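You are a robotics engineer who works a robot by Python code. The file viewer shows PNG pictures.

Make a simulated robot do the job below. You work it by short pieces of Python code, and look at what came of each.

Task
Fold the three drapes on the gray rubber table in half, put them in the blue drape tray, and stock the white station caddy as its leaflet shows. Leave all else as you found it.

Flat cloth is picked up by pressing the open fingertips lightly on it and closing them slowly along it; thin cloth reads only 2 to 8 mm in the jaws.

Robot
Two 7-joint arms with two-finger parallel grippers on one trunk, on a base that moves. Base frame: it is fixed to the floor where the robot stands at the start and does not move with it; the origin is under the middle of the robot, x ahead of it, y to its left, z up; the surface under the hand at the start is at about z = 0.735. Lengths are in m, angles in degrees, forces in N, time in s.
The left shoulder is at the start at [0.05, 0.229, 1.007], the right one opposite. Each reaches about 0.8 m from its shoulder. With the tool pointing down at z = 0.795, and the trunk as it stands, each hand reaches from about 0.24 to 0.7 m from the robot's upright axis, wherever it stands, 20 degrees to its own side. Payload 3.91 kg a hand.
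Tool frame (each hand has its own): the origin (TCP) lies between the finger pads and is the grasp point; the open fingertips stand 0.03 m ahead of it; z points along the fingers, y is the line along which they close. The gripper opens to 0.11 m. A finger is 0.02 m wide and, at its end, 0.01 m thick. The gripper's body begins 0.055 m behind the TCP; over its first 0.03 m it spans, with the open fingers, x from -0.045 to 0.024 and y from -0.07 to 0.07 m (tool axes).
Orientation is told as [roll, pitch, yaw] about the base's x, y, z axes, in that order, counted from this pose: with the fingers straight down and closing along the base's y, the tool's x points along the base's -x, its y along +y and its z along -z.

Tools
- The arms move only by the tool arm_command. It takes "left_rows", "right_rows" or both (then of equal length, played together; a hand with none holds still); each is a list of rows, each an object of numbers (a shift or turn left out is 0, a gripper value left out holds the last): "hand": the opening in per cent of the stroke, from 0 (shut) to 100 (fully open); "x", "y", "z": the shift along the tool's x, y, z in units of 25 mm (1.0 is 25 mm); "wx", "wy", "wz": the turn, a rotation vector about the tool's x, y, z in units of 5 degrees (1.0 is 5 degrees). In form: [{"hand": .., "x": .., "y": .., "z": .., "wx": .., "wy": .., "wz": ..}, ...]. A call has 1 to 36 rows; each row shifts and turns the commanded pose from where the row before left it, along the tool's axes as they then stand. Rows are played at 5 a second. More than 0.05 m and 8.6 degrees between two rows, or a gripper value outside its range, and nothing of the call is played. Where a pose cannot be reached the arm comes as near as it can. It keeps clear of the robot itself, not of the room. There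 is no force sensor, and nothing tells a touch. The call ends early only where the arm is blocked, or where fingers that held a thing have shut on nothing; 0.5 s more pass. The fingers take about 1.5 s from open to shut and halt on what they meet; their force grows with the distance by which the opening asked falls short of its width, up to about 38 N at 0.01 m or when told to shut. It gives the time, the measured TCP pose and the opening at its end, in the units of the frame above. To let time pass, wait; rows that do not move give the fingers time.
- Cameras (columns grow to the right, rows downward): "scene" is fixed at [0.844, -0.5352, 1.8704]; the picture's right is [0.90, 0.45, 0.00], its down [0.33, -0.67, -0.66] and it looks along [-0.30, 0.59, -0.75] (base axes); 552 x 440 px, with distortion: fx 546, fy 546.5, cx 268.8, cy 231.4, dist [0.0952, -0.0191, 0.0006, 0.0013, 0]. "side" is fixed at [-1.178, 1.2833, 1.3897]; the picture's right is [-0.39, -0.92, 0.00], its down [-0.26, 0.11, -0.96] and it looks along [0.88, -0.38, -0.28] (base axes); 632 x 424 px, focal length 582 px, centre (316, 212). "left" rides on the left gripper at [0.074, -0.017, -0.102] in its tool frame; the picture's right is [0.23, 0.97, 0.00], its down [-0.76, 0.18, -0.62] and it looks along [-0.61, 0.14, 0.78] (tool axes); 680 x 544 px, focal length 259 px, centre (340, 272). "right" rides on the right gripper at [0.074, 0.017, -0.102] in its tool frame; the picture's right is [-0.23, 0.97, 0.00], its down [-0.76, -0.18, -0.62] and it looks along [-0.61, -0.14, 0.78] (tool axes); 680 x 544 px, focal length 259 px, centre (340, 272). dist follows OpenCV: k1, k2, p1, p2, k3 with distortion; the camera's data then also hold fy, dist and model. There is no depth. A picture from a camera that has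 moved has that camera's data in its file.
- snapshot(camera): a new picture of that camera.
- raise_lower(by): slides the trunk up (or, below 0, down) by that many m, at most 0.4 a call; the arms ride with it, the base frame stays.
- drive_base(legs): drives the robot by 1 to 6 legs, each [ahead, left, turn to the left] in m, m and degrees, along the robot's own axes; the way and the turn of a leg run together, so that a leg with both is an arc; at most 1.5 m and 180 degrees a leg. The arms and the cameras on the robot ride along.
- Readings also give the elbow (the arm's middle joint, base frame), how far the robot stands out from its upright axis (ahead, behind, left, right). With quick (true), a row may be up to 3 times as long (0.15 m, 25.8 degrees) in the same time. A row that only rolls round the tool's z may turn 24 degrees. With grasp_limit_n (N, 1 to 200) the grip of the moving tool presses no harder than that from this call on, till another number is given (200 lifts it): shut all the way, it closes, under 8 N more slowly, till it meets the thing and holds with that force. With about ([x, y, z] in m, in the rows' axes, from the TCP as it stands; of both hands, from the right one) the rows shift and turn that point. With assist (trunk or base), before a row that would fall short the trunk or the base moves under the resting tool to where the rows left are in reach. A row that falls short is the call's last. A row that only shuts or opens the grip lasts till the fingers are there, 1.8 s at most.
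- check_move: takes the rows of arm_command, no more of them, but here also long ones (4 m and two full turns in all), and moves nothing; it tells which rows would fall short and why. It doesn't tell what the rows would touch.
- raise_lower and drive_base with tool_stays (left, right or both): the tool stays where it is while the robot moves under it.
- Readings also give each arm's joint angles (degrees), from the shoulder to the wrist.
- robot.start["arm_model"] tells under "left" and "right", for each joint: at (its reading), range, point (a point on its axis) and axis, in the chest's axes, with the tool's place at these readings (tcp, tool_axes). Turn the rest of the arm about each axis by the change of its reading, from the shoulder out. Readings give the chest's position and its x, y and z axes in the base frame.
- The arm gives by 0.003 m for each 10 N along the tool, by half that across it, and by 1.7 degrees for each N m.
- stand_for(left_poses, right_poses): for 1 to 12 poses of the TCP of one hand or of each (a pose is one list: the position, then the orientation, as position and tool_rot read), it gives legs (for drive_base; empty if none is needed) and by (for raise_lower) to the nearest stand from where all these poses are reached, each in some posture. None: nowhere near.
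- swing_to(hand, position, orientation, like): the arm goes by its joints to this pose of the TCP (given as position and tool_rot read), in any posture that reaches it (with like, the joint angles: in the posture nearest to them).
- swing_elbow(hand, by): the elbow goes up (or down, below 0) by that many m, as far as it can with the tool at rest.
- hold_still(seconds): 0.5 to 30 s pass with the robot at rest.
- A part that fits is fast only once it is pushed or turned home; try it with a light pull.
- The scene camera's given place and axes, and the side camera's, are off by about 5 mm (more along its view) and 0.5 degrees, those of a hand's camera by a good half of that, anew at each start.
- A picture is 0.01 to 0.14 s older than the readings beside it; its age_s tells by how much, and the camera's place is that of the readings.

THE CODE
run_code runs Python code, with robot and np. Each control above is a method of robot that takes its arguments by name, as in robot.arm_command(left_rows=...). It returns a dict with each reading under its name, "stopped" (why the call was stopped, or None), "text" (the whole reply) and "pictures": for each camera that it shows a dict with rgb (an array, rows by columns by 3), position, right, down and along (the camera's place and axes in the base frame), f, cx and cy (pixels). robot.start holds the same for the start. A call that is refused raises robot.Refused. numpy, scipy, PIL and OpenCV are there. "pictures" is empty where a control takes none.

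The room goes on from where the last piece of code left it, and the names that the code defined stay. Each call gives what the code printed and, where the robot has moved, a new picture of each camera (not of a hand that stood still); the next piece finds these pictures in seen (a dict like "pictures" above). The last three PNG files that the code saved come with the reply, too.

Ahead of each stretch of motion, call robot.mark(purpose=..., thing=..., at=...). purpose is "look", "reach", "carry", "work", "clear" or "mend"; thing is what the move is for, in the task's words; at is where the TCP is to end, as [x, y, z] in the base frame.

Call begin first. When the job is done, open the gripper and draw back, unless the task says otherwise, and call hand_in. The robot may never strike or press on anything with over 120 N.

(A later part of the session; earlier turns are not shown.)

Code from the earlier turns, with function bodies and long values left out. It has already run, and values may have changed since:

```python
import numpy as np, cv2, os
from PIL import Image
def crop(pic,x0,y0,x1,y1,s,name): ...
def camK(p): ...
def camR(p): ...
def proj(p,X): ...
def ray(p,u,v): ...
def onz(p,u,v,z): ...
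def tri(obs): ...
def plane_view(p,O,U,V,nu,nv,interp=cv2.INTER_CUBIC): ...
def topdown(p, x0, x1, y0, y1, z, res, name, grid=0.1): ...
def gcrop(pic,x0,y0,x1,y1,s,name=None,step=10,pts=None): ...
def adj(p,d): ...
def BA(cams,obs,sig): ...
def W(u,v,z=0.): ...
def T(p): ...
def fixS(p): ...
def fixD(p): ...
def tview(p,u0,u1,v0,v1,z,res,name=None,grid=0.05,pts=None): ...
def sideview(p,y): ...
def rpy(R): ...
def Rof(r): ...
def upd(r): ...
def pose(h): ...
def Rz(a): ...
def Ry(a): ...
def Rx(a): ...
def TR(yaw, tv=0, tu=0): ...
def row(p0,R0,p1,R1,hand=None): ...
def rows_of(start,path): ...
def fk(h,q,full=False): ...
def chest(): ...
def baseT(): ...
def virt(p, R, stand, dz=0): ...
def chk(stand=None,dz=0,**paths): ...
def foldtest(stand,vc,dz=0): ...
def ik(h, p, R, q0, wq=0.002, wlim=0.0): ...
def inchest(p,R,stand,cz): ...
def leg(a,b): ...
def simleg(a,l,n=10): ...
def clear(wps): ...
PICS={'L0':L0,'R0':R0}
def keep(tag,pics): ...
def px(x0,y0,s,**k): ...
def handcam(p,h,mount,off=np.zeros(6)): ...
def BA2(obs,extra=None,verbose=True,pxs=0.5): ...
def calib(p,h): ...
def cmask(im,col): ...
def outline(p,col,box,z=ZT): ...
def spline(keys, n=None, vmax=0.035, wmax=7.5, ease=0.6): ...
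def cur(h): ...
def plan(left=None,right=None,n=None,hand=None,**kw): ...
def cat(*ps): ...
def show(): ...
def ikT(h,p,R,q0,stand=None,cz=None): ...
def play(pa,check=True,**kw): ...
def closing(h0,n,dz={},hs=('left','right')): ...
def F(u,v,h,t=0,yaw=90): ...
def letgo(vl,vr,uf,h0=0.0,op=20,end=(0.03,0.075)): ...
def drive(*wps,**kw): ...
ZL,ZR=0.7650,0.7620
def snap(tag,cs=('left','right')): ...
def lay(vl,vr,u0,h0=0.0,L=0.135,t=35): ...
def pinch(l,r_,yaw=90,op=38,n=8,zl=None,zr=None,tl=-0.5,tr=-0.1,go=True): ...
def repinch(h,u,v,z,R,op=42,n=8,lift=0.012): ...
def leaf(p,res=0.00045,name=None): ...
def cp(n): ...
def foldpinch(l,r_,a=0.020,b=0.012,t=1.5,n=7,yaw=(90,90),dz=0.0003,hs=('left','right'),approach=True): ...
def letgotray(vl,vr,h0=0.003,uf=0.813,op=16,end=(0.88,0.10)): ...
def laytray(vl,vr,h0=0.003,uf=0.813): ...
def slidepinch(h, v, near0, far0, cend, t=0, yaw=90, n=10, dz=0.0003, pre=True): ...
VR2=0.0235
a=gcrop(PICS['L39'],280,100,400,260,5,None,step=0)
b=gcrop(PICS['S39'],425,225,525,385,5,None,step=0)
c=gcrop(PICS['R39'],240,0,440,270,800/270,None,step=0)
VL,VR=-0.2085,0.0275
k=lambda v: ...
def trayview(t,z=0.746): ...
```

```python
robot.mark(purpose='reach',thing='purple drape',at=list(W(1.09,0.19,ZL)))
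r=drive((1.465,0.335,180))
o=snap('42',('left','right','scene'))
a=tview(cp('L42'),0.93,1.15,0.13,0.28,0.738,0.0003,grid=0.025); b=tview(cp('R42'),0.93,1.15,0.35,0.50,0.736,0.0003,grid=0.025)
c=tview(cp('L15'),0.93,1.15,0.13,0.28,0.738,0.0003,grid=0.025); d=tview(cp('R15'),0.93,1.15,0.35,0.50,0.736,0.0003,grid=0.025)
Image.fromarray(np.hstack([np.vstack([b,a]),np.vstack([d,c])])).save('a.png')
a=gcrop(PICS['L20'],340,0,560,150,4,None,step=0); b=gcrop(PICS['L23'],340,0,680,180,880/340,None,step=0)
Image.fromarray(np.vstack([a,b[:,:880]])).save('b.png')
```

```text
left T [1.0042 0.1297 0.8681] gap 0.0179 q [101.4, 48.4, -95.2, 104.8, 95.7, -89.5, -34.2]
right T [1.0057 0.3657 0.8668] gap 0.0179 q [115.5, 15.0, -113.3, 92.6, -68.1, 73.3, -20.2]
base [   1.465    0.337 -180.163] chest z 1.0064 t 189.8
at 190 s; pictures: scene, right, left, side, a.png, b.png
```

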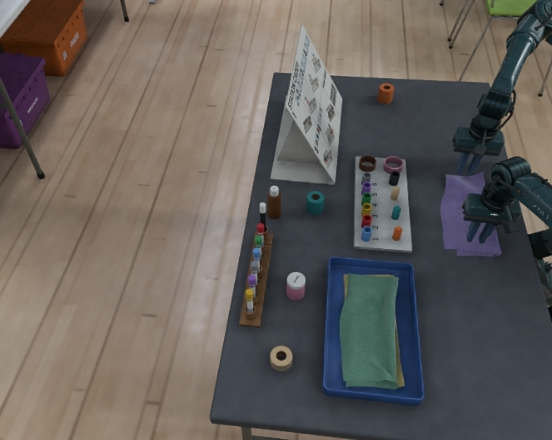

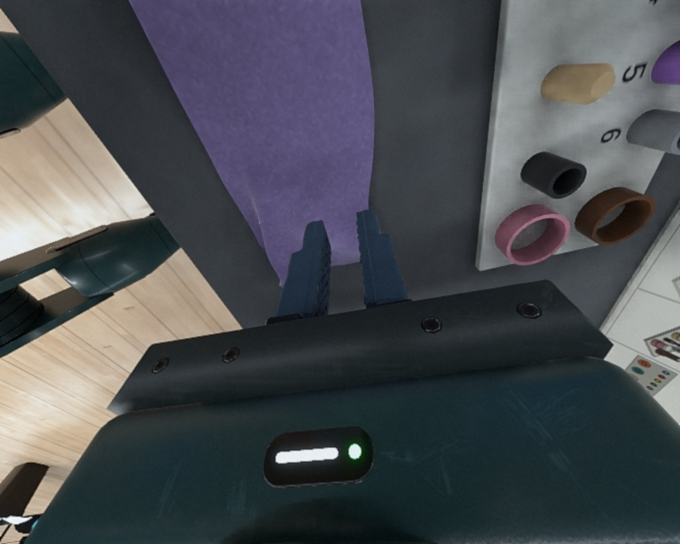

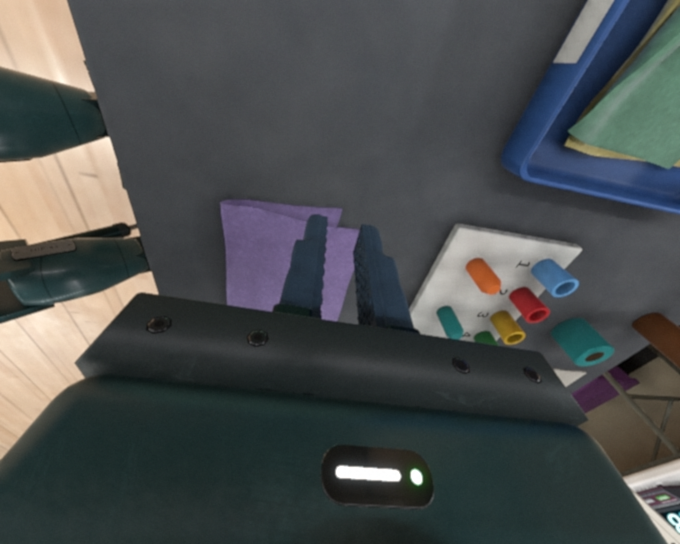

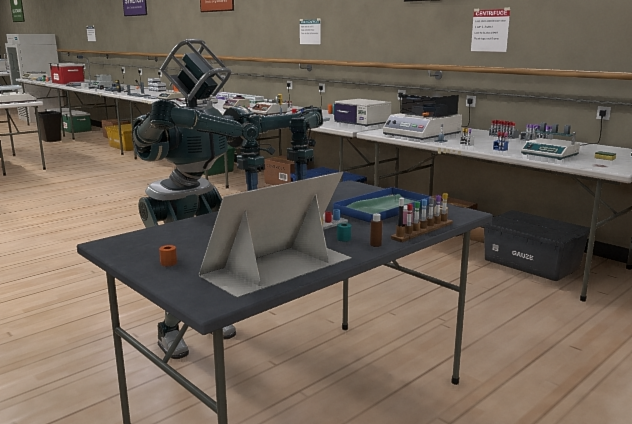

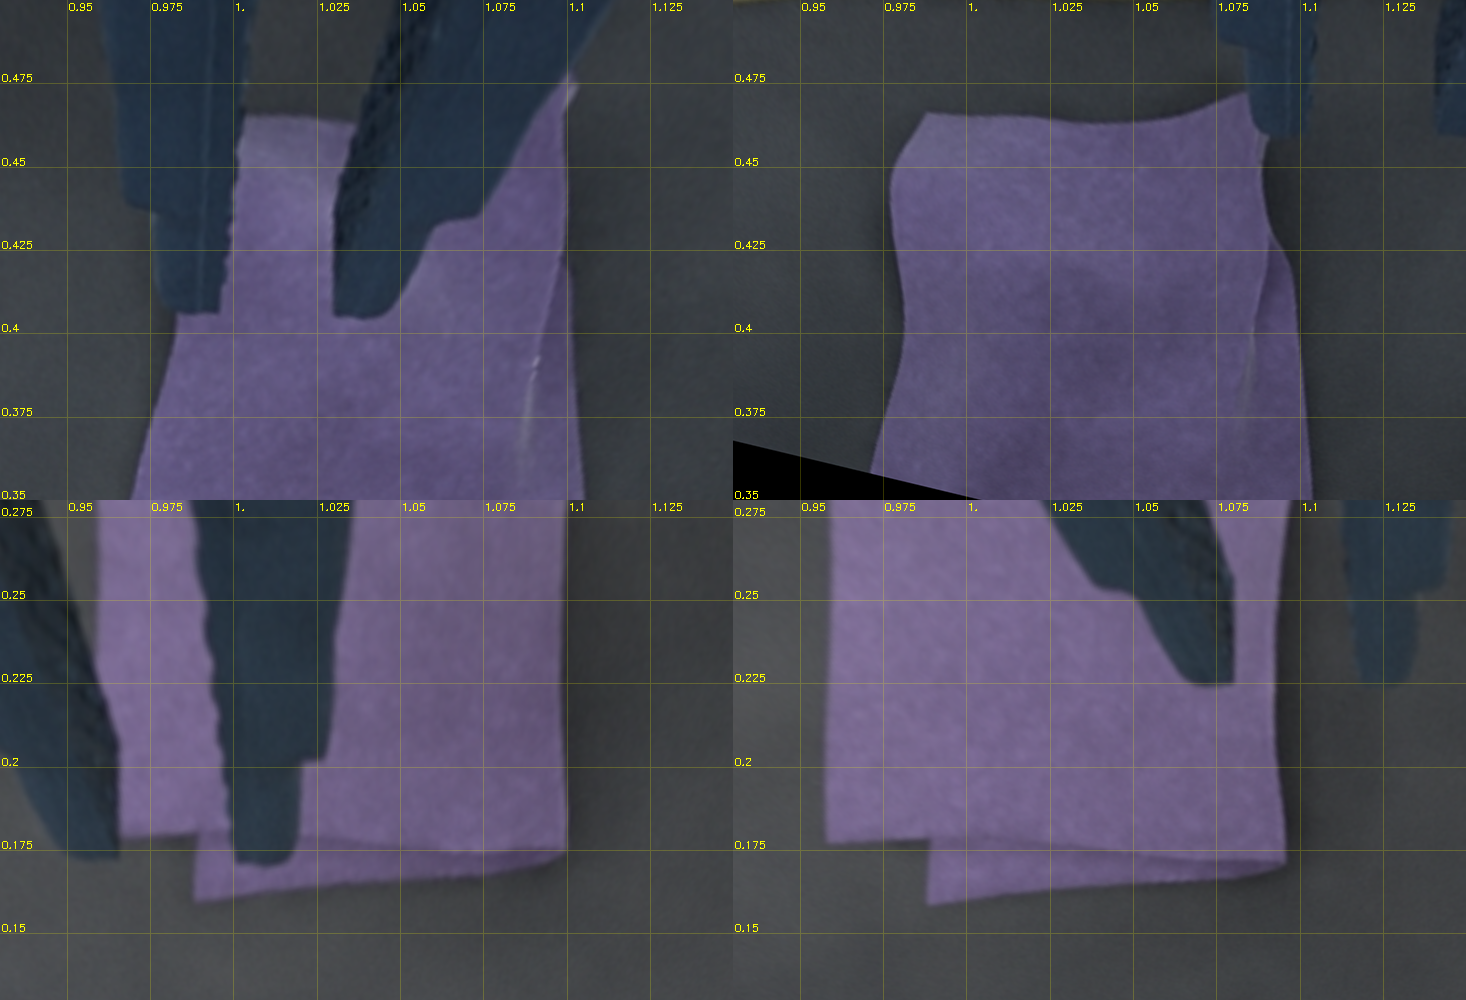

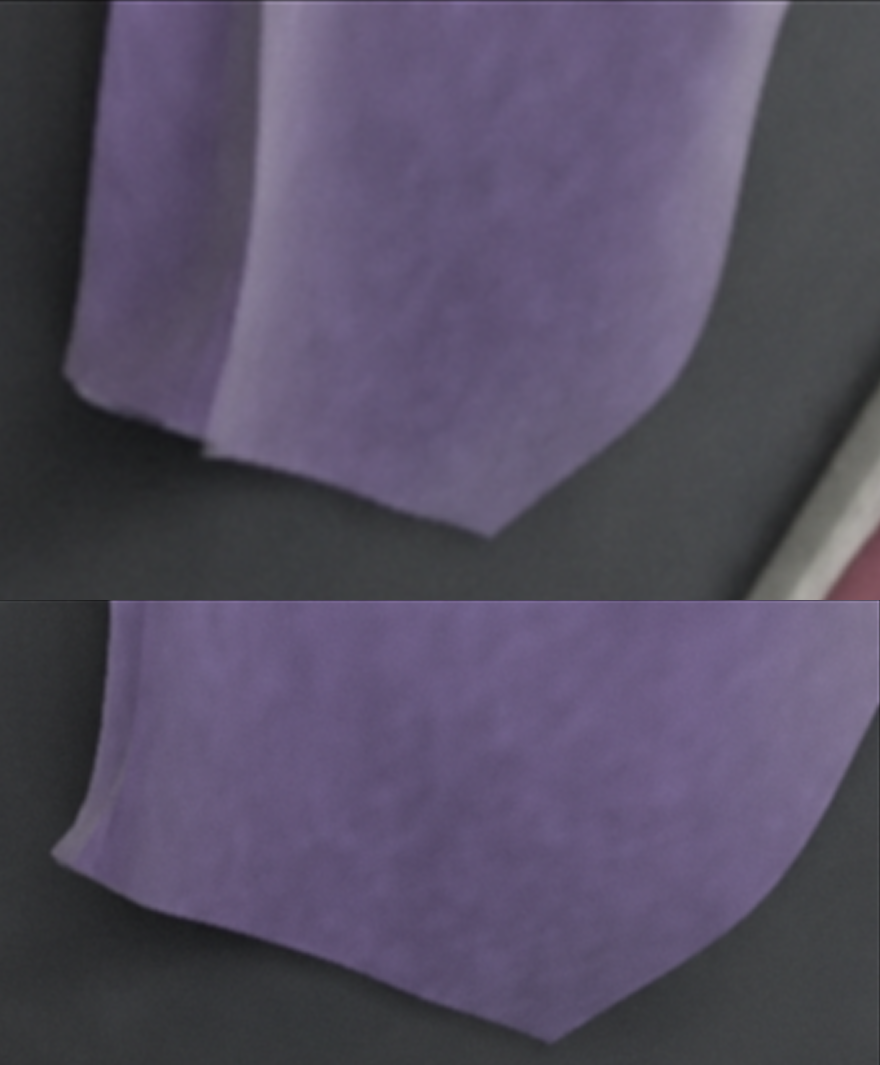

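```python
robot.mark(purpose='reach',thing='purple drape',at=list(W(1.095,0.195,ZL)))
kl,opl,bl=slidepinch('left',0.195,1.118,1.066,1.095,t=0.8,n=9)
kr,opr,br=slidepinch('right',0.419,1.112,1.077,1.079,t=1.5,n=9)
kr=[(kr[0][0]+[0,0,0.01],kr[0][1]),(kr[1][0]+[0,0,0.005],kr[1][1])]; kl=[(kl[0][0]+[0,0,0.01],kl[0][1]),(kl[1][0]+[0,0,0.005],kl[1][1])]
r=play(cat(plan(left=kl,right=kr,hand=dict(left=opl,right=opr),vmax=0.022),{'left':bl,'right':br}))
o=snap('43',('left','right','scene'))
a=tview(cp('L43'),0.93,1.15,0.13,0.28,0.738,0.0003,grid=0.025); b=tview(cp('R43'),0.93,1.15,0.35,0.50,0.736,0.0003,grid=0.025)
Image.fromarray(np.vstack([b,a])).save('a.png')
```

```text
left T [1.0963 0.1956 0.7686] gap 0.0023 q [91.8, 43.8, -101.9, 122.0, 84.5, -79.9, -11.3] | off cmd mm [0.9 0.6 3.3] deg 0.41
right T [1.0833 0.4186 0.7673] gap 0.0084 q [110.7, 23.9, -122.8, 114.3, -82.5, 60.7, -7.2] | off cmd mm [ 3.5 -0.4  5. ] deg 0.37
base [   1.466    0.338 -180.163] chest z 1.0069 t 194.8
at 195 s; pictures: scene, right, left, side, a.png
```

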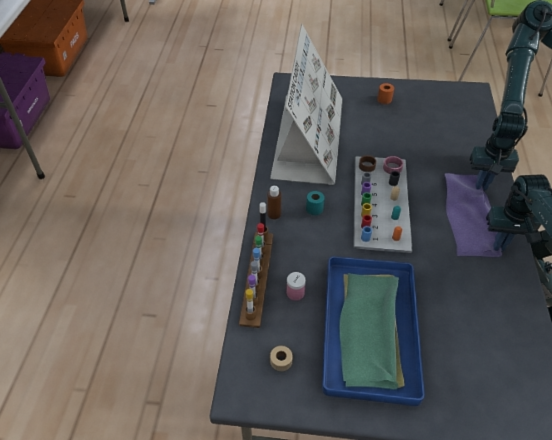

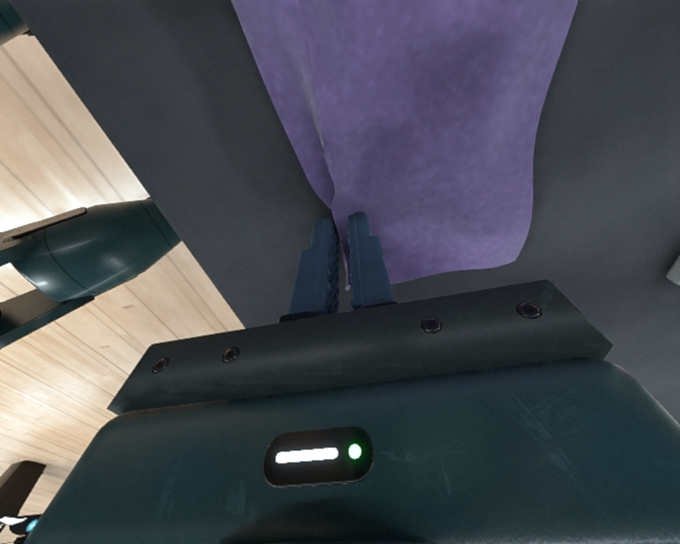

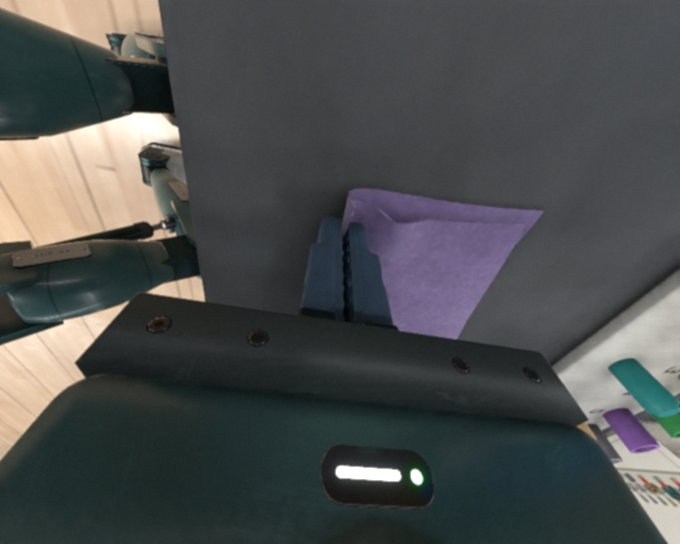

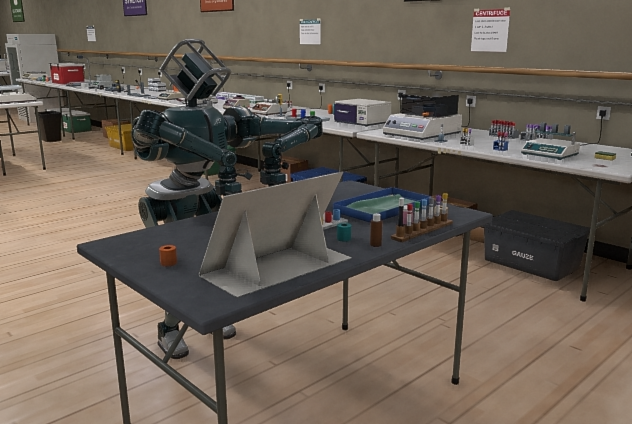

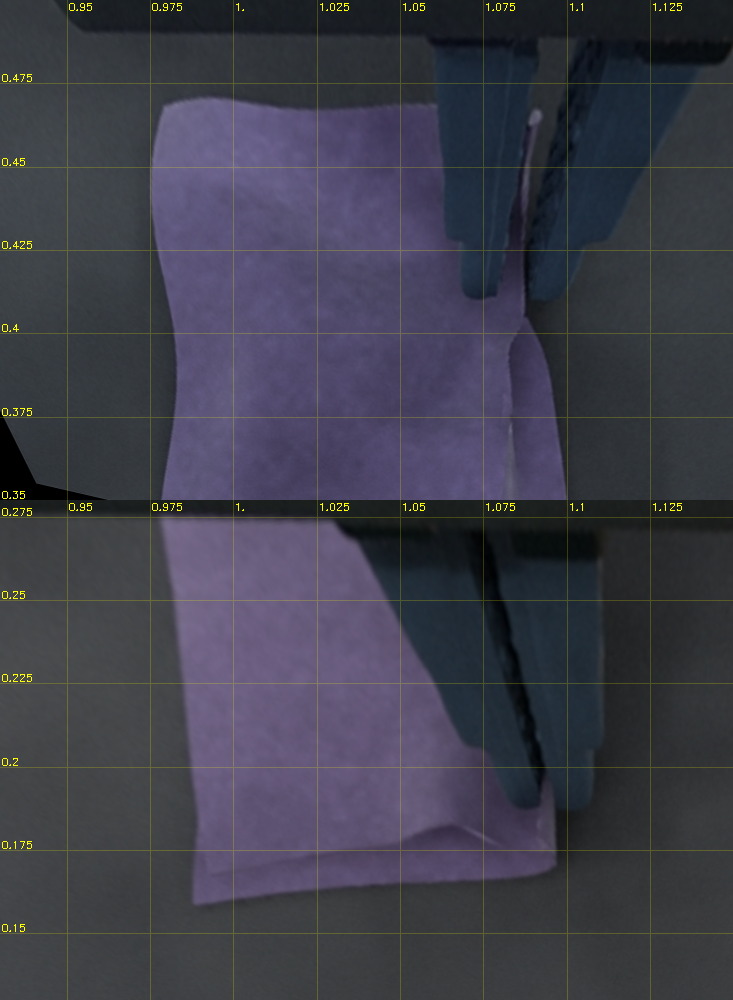

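```python
robot.mark(purpose='carry',thing='purple drape',at=list(F(0.812,-0.205,0.03,28)[0]))
r=play(plan(left=[F(1.09,0.1955,0.03,1),F(1.05,0.1955,0.11,5),F(0.97,0.1955,0.19,12)],right=[F(1.08,0.4185,0.03,1.5),F(1.046,0.4185,0.11,5),F(0.97,0.4185,0.19,12)],vmax=0.02))
o=snap('44',('left','right','scene','side'))
a=gcrop(PICS['L44'],280,100,400,260,5,None,step=0); b=gcrop(PICS['S44'],410,110,500,260,800/150,None,step=0); c=gcrop(PICS['R44'],240,0,440,270,800/270,None,step=0)
Image.fromarray(np.hstack([a,b[:800],c[:800]])).save('a.png')
gcrop(PICS['D44'],215,140,315,215,9,'b.png',step=0)
```

```text
left T [0.9763 0.196  0.9566] gap 0.0023 q [109.2, 36.6, -90.5, 98.1, 96.4, -92.8, -28.4] | off cmd mm [0.1 0.5 0.3] deg 0.30
right T [0.9764 0.4196 0.957 ] gap 0.0019 q [125.1, 23.5, -111.7, 93.3, -68.8, 77.6, -26.8] | off cmd mm [0.2 1.1 0.7] deg 0.33
base [   1.465    0.338 -180.163] chest z 1.0065 t 198.4
at 200 s; pictures: scene, right, left, side, a.png, b.png
```

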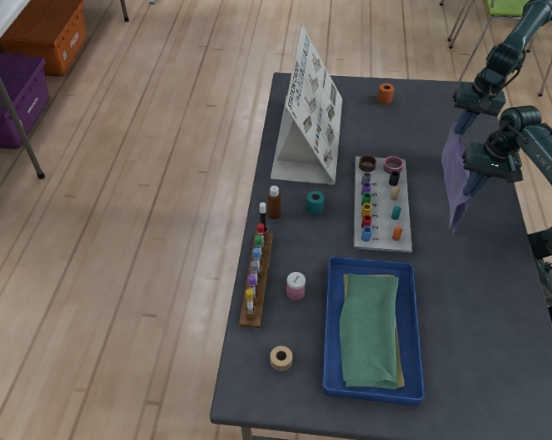

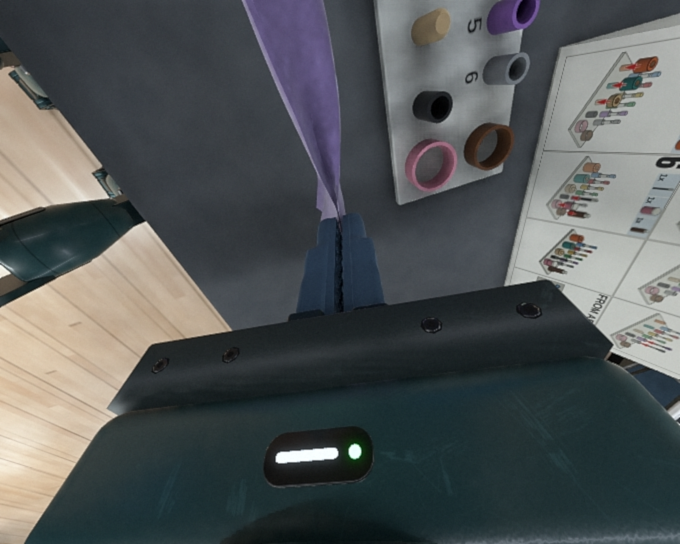

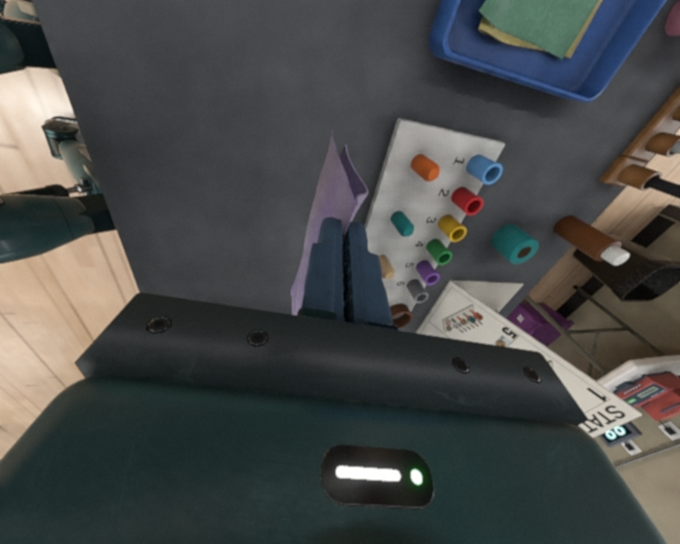

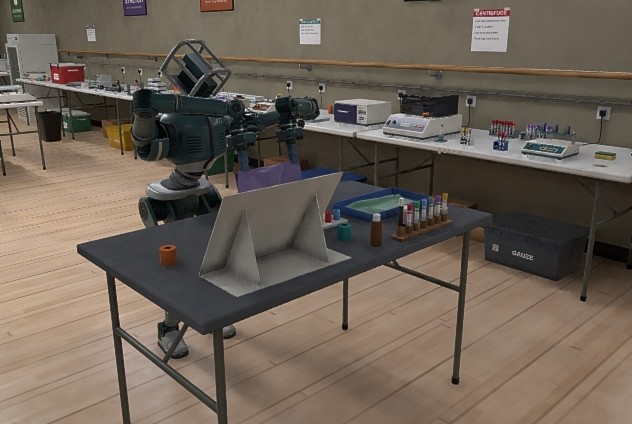

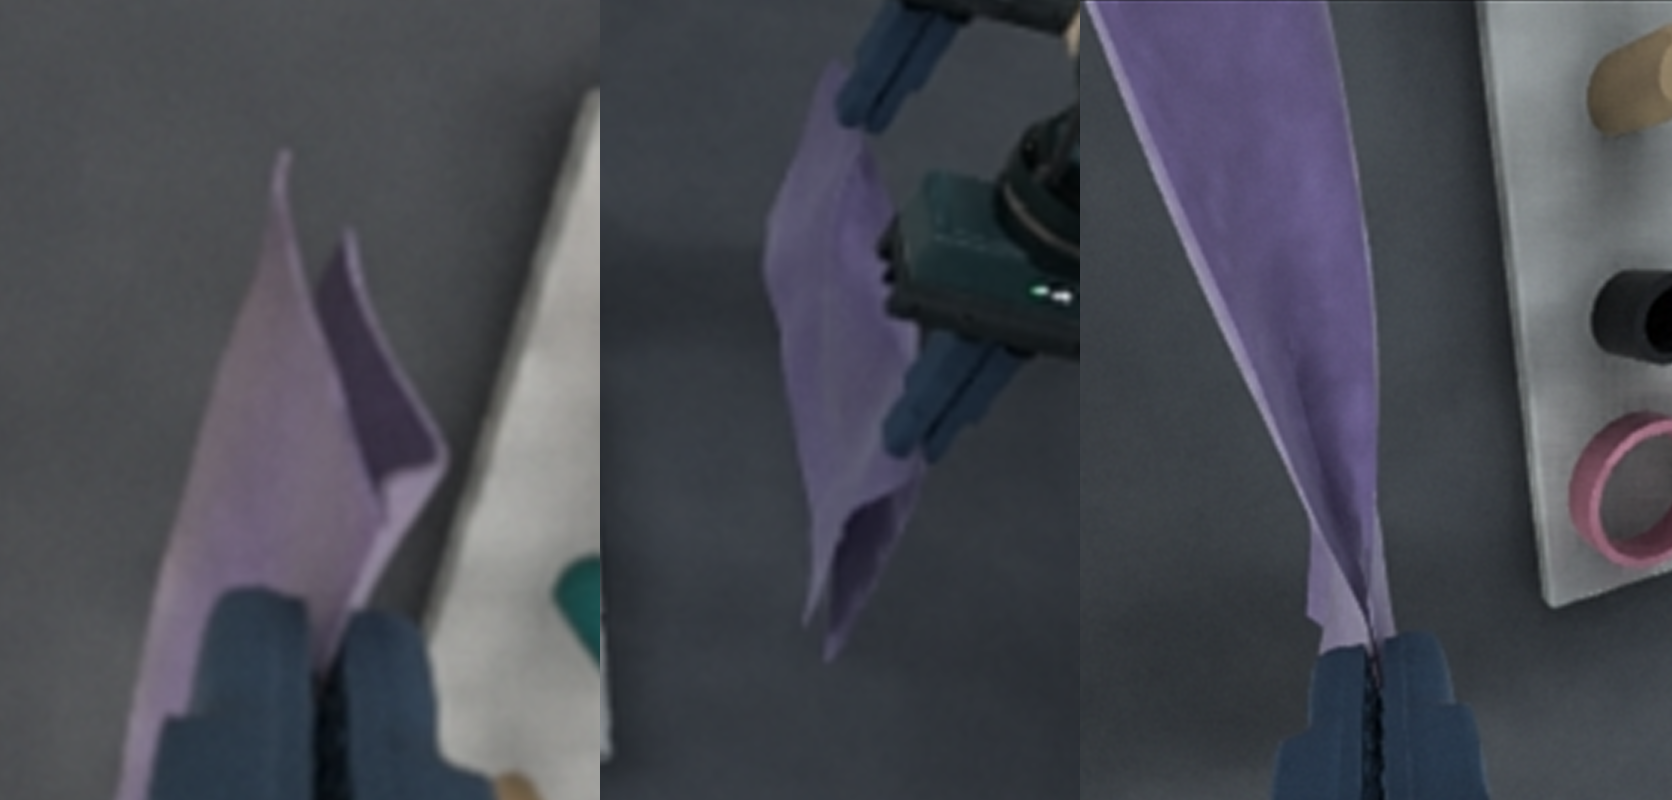

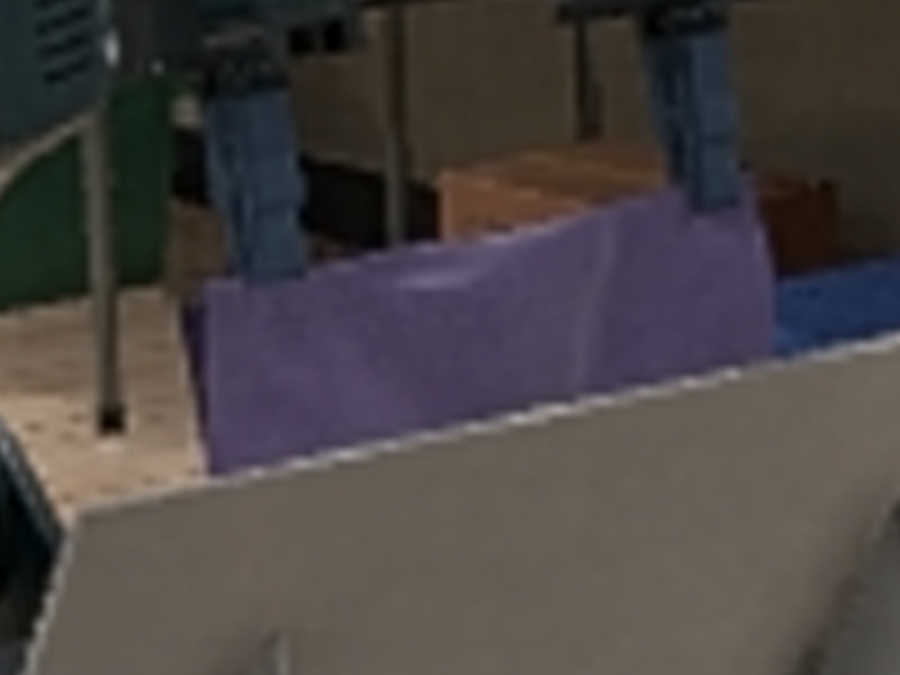

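```python
robot.mark(purpose='carry',thing='purple drape',at=list(F(0.812,-0.205,0.03,28)[0]))
r=drive((1.38,0.008,180))
o=snap('45',('left','right','scene','side'))
a=gcrop(PICS['L45'],280,100,400,260,5,None,step=0); b=gcrop(PICS['S45'],385,190,475,350,5,None,step=0); c=gcrop(PICS['R45'],240,0,440,270,800/270,None,step=0)
Image.fromarray(np.hstack([a,b[:800],c[:800]])).save('a.png')
gcrop(PICS['D45'],305,135,395,205,10,'b.png',step=0)
for a,b in(((336.7,129.5),(452.4,233.5)),((349.3,145.5),(448.5,227))):
    x,e=tri([(cp('L44'),*a),(fixS(PICS['S44']),*b)]); print(T(x).round(4),e)
```

```text
left T [ 0.8932 -0.1451  0.9562] gap 0.0023 q [109.2, 36.7, -90.5, 98.2, 96.4, -92.8, -28.4]
right T [0.8929 0.0785 0.9568] gap 0.0019 q [125.1, 23.5, -111.7, 93.3, -68.9, 77.6, -26.8]
base [ 1.381e+00 -1.000e-03 -1.800e+02] chest z 1.0066 t 203.8
[0.9582 0.1624 0.8181] [[-1.2, -1.6], [-0.5, -0.4]]
[0.9474 0.1705 0.8309] [[-0.2, -0.3], [-0.1, -0.1]]
at 204 s; pictures: scene, right, left, side, a.png, b.png
```

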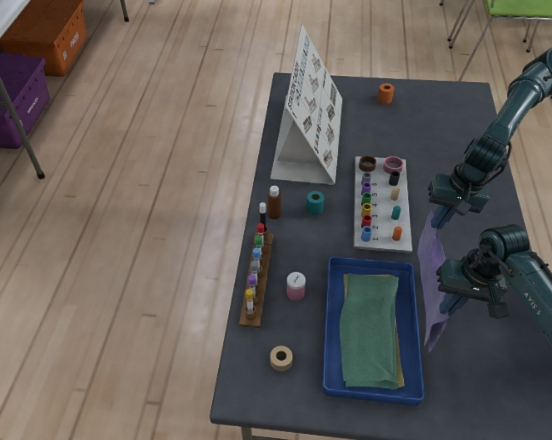

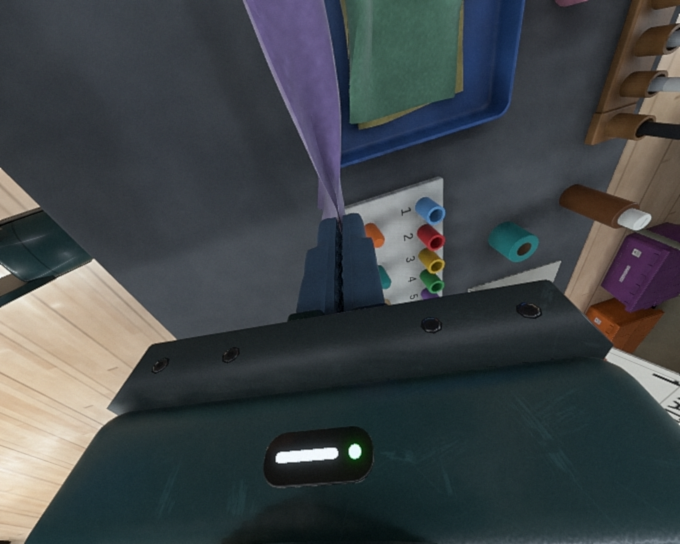

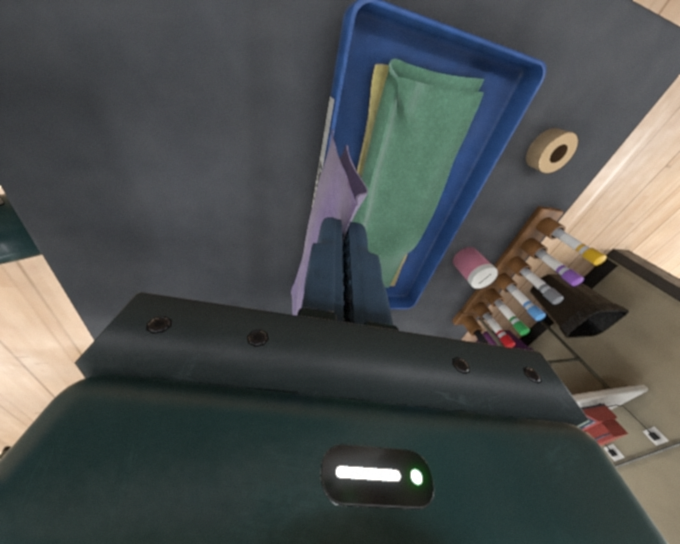

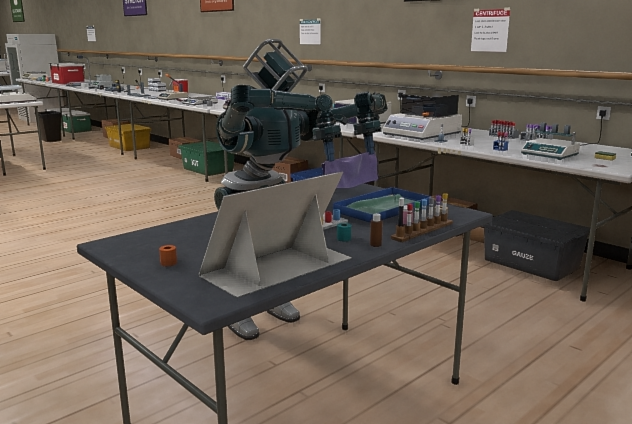

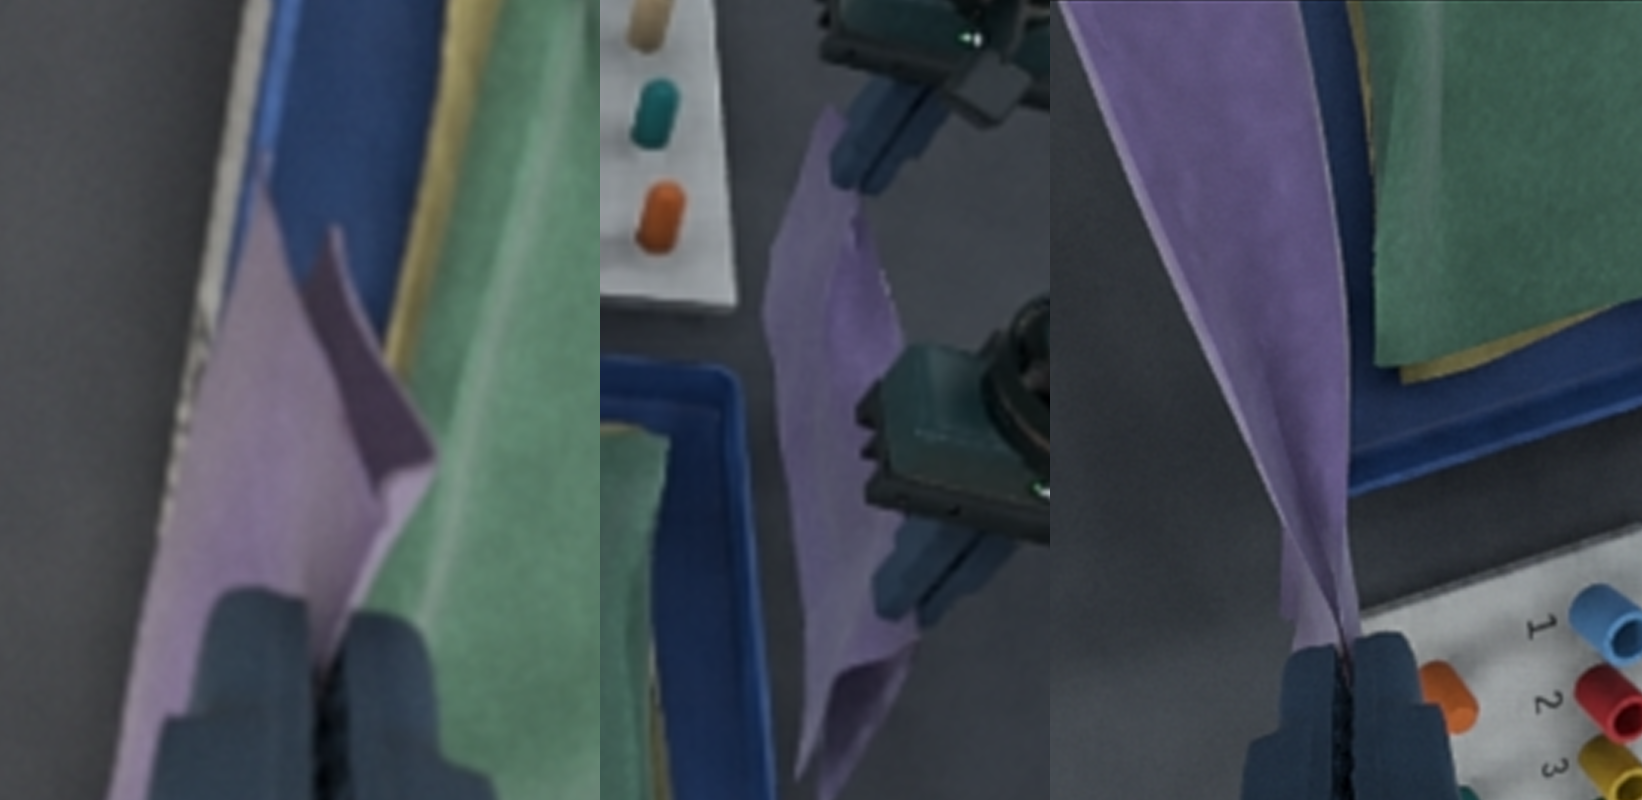

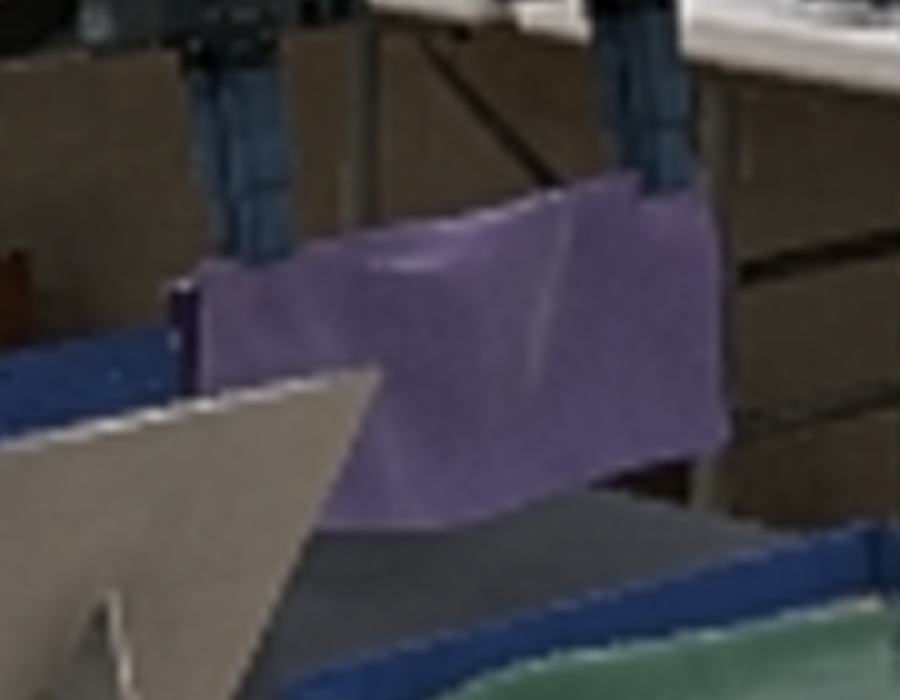

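```python
VL,VR=-0.2055,0.018
robot.mark(purpose='carry',thing='purple drape',at=list(F(0.812,VL,0.035,28)[0]))
k=lambda v,dv:[F(0.79,v+dv*0.3,0.192,20),F(0.712,v,0.178,25),F(0.692,v,0.148,26)]
r=play(plan(left=k(VL,0.06),right=k(VR,0.06),vmax=0.02))
o=snap('46',('left','right','scene','side'))
a=gcrop(PICS['L46'],250,100,400,300,4,None,step=0); b=gcrop(PICS['S46'],300,225,390,385,5,None,step=0); c=gcrop(PICS['R46'],220,0,420,270,800/270,None,step=0)
Image.fromarray(np.hstack([a,b[:800],c[:800]])).save('a.png')
gcrop(PICS['D46'],355,155,445,225,10,'b.png',step=0)
```

```text
left T [ 0.7058 -0.2057  0.9119] gap 0.0023 q [99.1, 26.7, -92.2, 59.8, 81.6, -74.2, -55.5] | off cmd mm [ 0.6 -0.2 -0.1] deg 0.17
right T [0.7051 0.018  0.9116] gap 0.0019 q [106.1, -2.6, -112.8, 40.5, -79.2, 67.8, -47.2] | off cmd mm [-0.  -0.  -0.4] deg 0.30
base [ 1.381e+00 -2.000e-03 -1.800e+02] chest z 1.0063 t 207.6
at 208 s; pictures: scene, right, left, side, a.png, b.png
```

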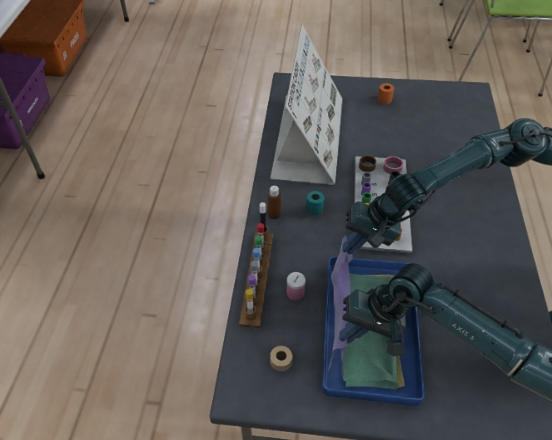

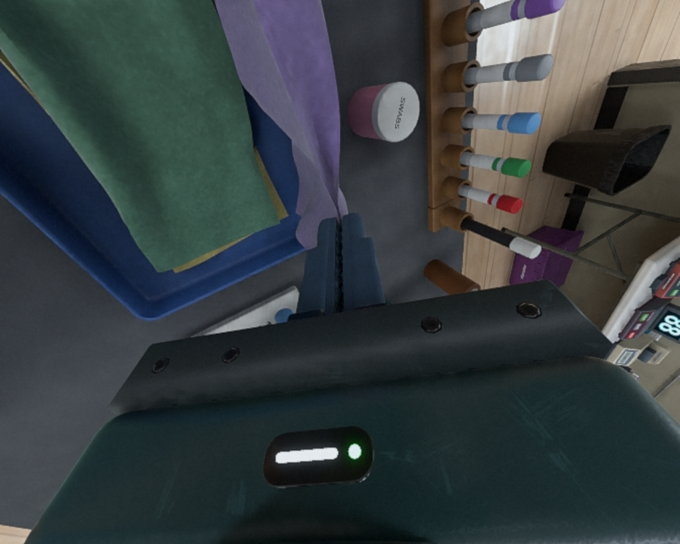

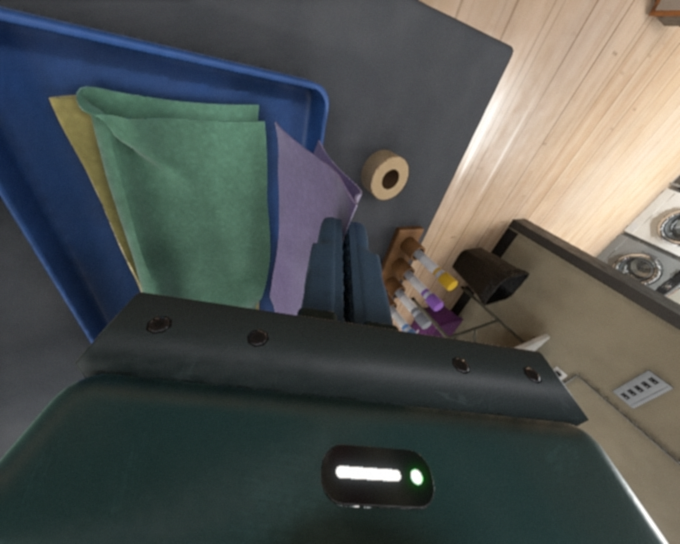

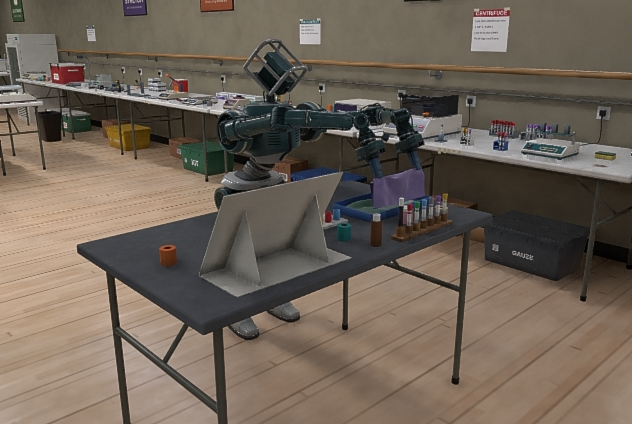

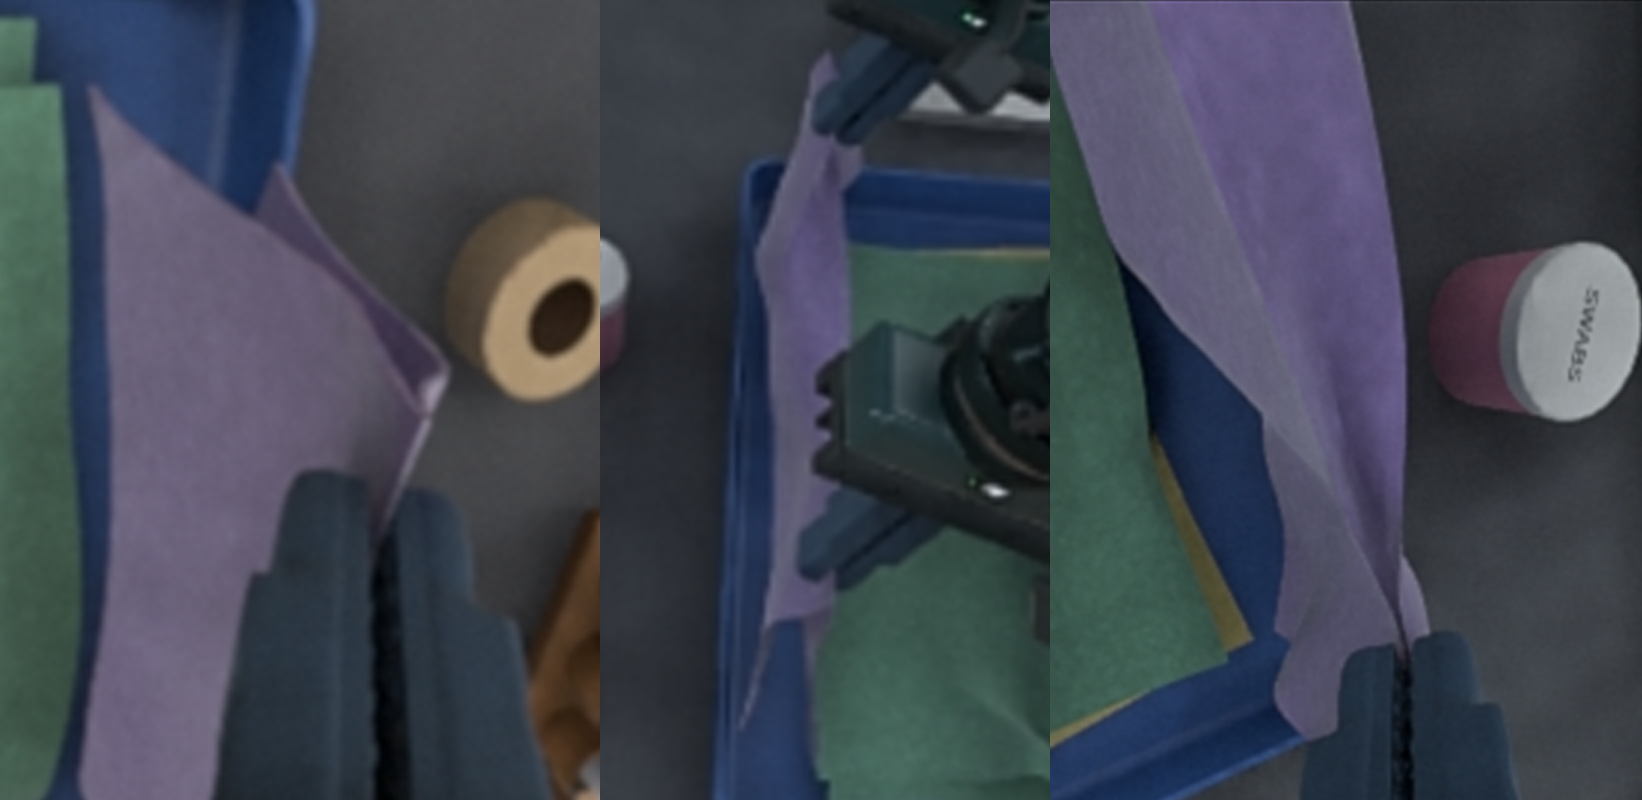

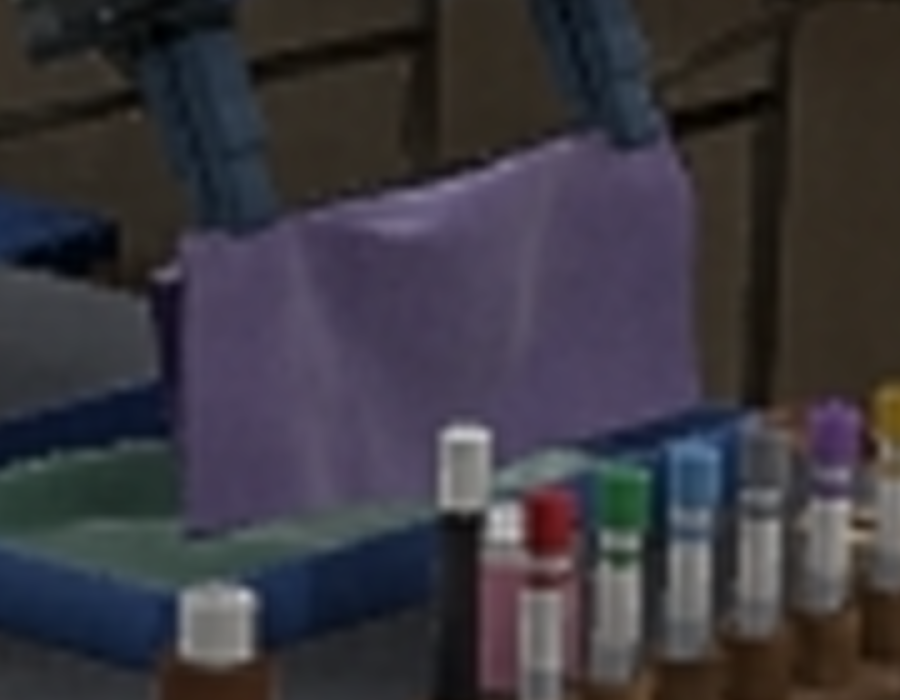

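```python
robot.mark(purpose='carry',thing='purple drape',at=list(F(0.814,VL,0.032,28)[0]))
k=lambda v:[F(0.70,v,0.118,26),F(0.74,v,0.096,27),F(0.782,v,0.062,28),F(0.815,v,0.032,28)]
r=play(plan(left=k(VL),right=k(VR),vmax=0.015,wmax=5))
o=snap('47',('left','right','scene'))
trayview('47',0.752)
```

```text
left T [ 0.8293 -0.2056  0.7953] gap 0.0023 q [92.5, 45.8, -101.1, 101.9, 64.6, -66.2, -26.6] | off cmd mm [ 0.3 -0.1 -0.2] deg 0.14
right T [0.8292 0.0179 0.7951] gap 0.0019 q [110.6, 8.2, -125.4, 88.4, -97.6, 53.6, -5.1] | off cmd mm [ 0.1 -0.1 -0.4] deg 0.22
base [ 1.381e+00 -2.000e-03 -1.800e+02] chest z 1.0056 t 212.0
at 212 s; pictures: scene, right, left, side, a.png
```

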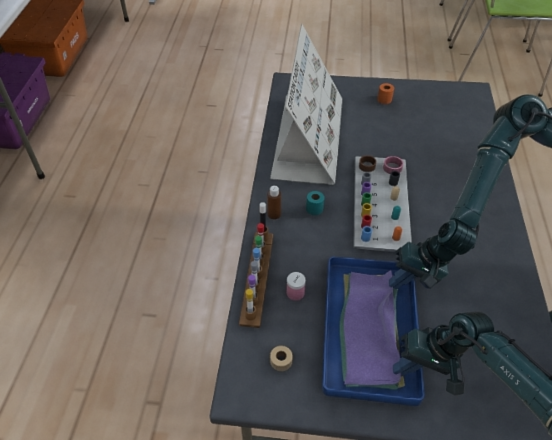

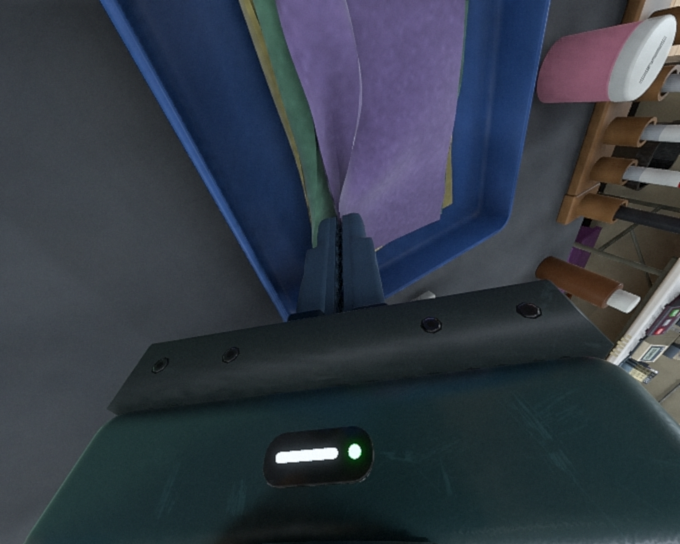

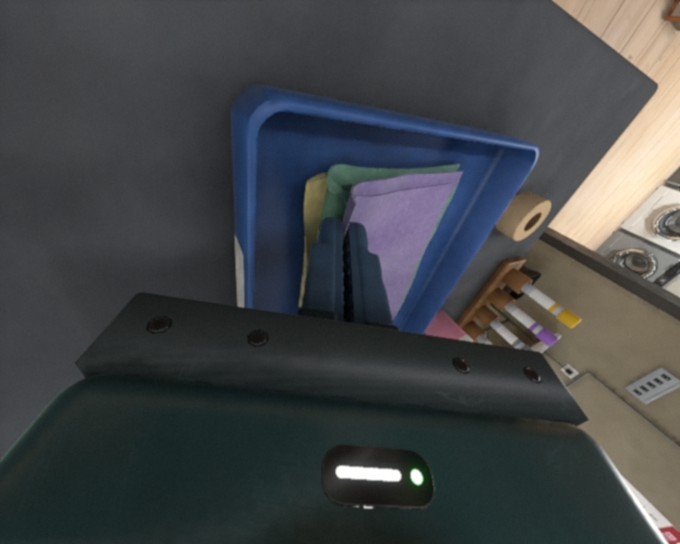

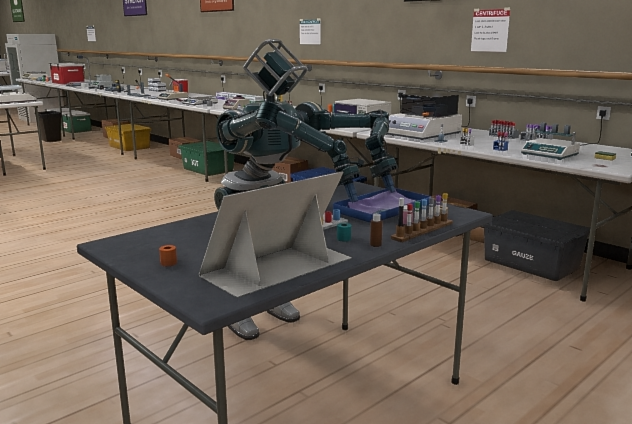

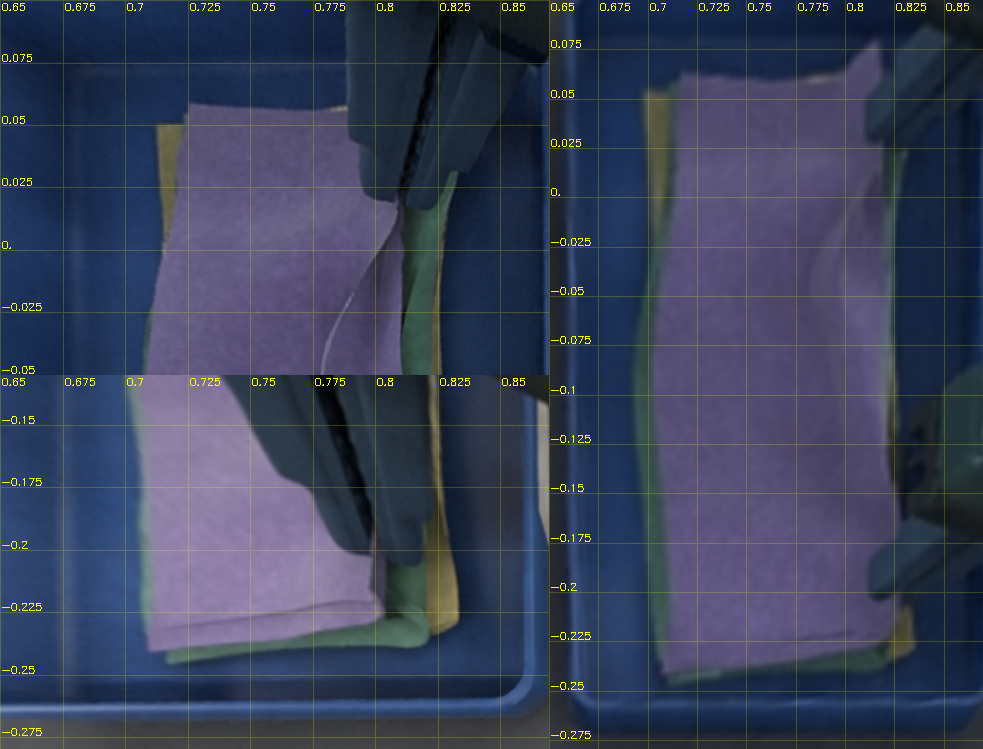

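```python
robot.mark(purpose='clear',thing='purple drape',at=list(F(0.98,-0.12,0.14,0)[0]))
h0=0.019; uf=0.815
k=lambda v:[F(uf+0.012,v,h0+0.027,22),F(uf+0.022,v,h0+0.055,12)]
a={h:[(*cur(h),16)] for h in('left','right')}
b=plan(left=k(VL)+[F(0.90,-0.18,0.12,3),F(0.97,-0.13,0.14,0)],right=k(VR)+[F(0.93,0.09,0.135,3),F(1.12,0.29,0.185,0)],vmax=0.03,wmax=5.5)
n=len(b['left']); b['left'][n//2]=b['left'][n//2][:2]+(68,); b['right'][n//2]=b['right'][n//2][:2]+(36,)
r=play(cat(a,b))
o=snap('48',('left','right','scene'))
a=tview(fixS(o['scene']),0.63,0.91,-0.3,0.15,0.752,0.0005,grid=0.05); b=tview(cp('L48'),0.63,0.91,-0.3,0.15,0.752,0.0005,grid=0.05)
Image.fromarray(np.hstack([a,b])).save('a.png')
gcrop(PICS['D48'],325,175,445,230,10,'b.png',step=0) if 'D48' in PICS else None
```

```text
left T [ 0.9702 -0.1296  0.9066] gap 0.0745 q [105.7, 38.3, -92.1, 109.5, 103.9, -93.0, -18.7] | off cmd mm [ 0.2  0.4 -0.4] deg 0.30
right T [1.1202 0.2892 0.9522] gap 0.0399 q [144.6, 80.0, -113.0, 137.7, -61.0, 103.7, -31.0] | off cmd mm [ 0.2 -0.8  0.2] deg 0.44
base [ 1.38100e+00 -2.00000e-03 -1.79993e+02] chest z 1.0065 t 217.5
at 217 s; pictures: scene, right, left, side, a.png
```

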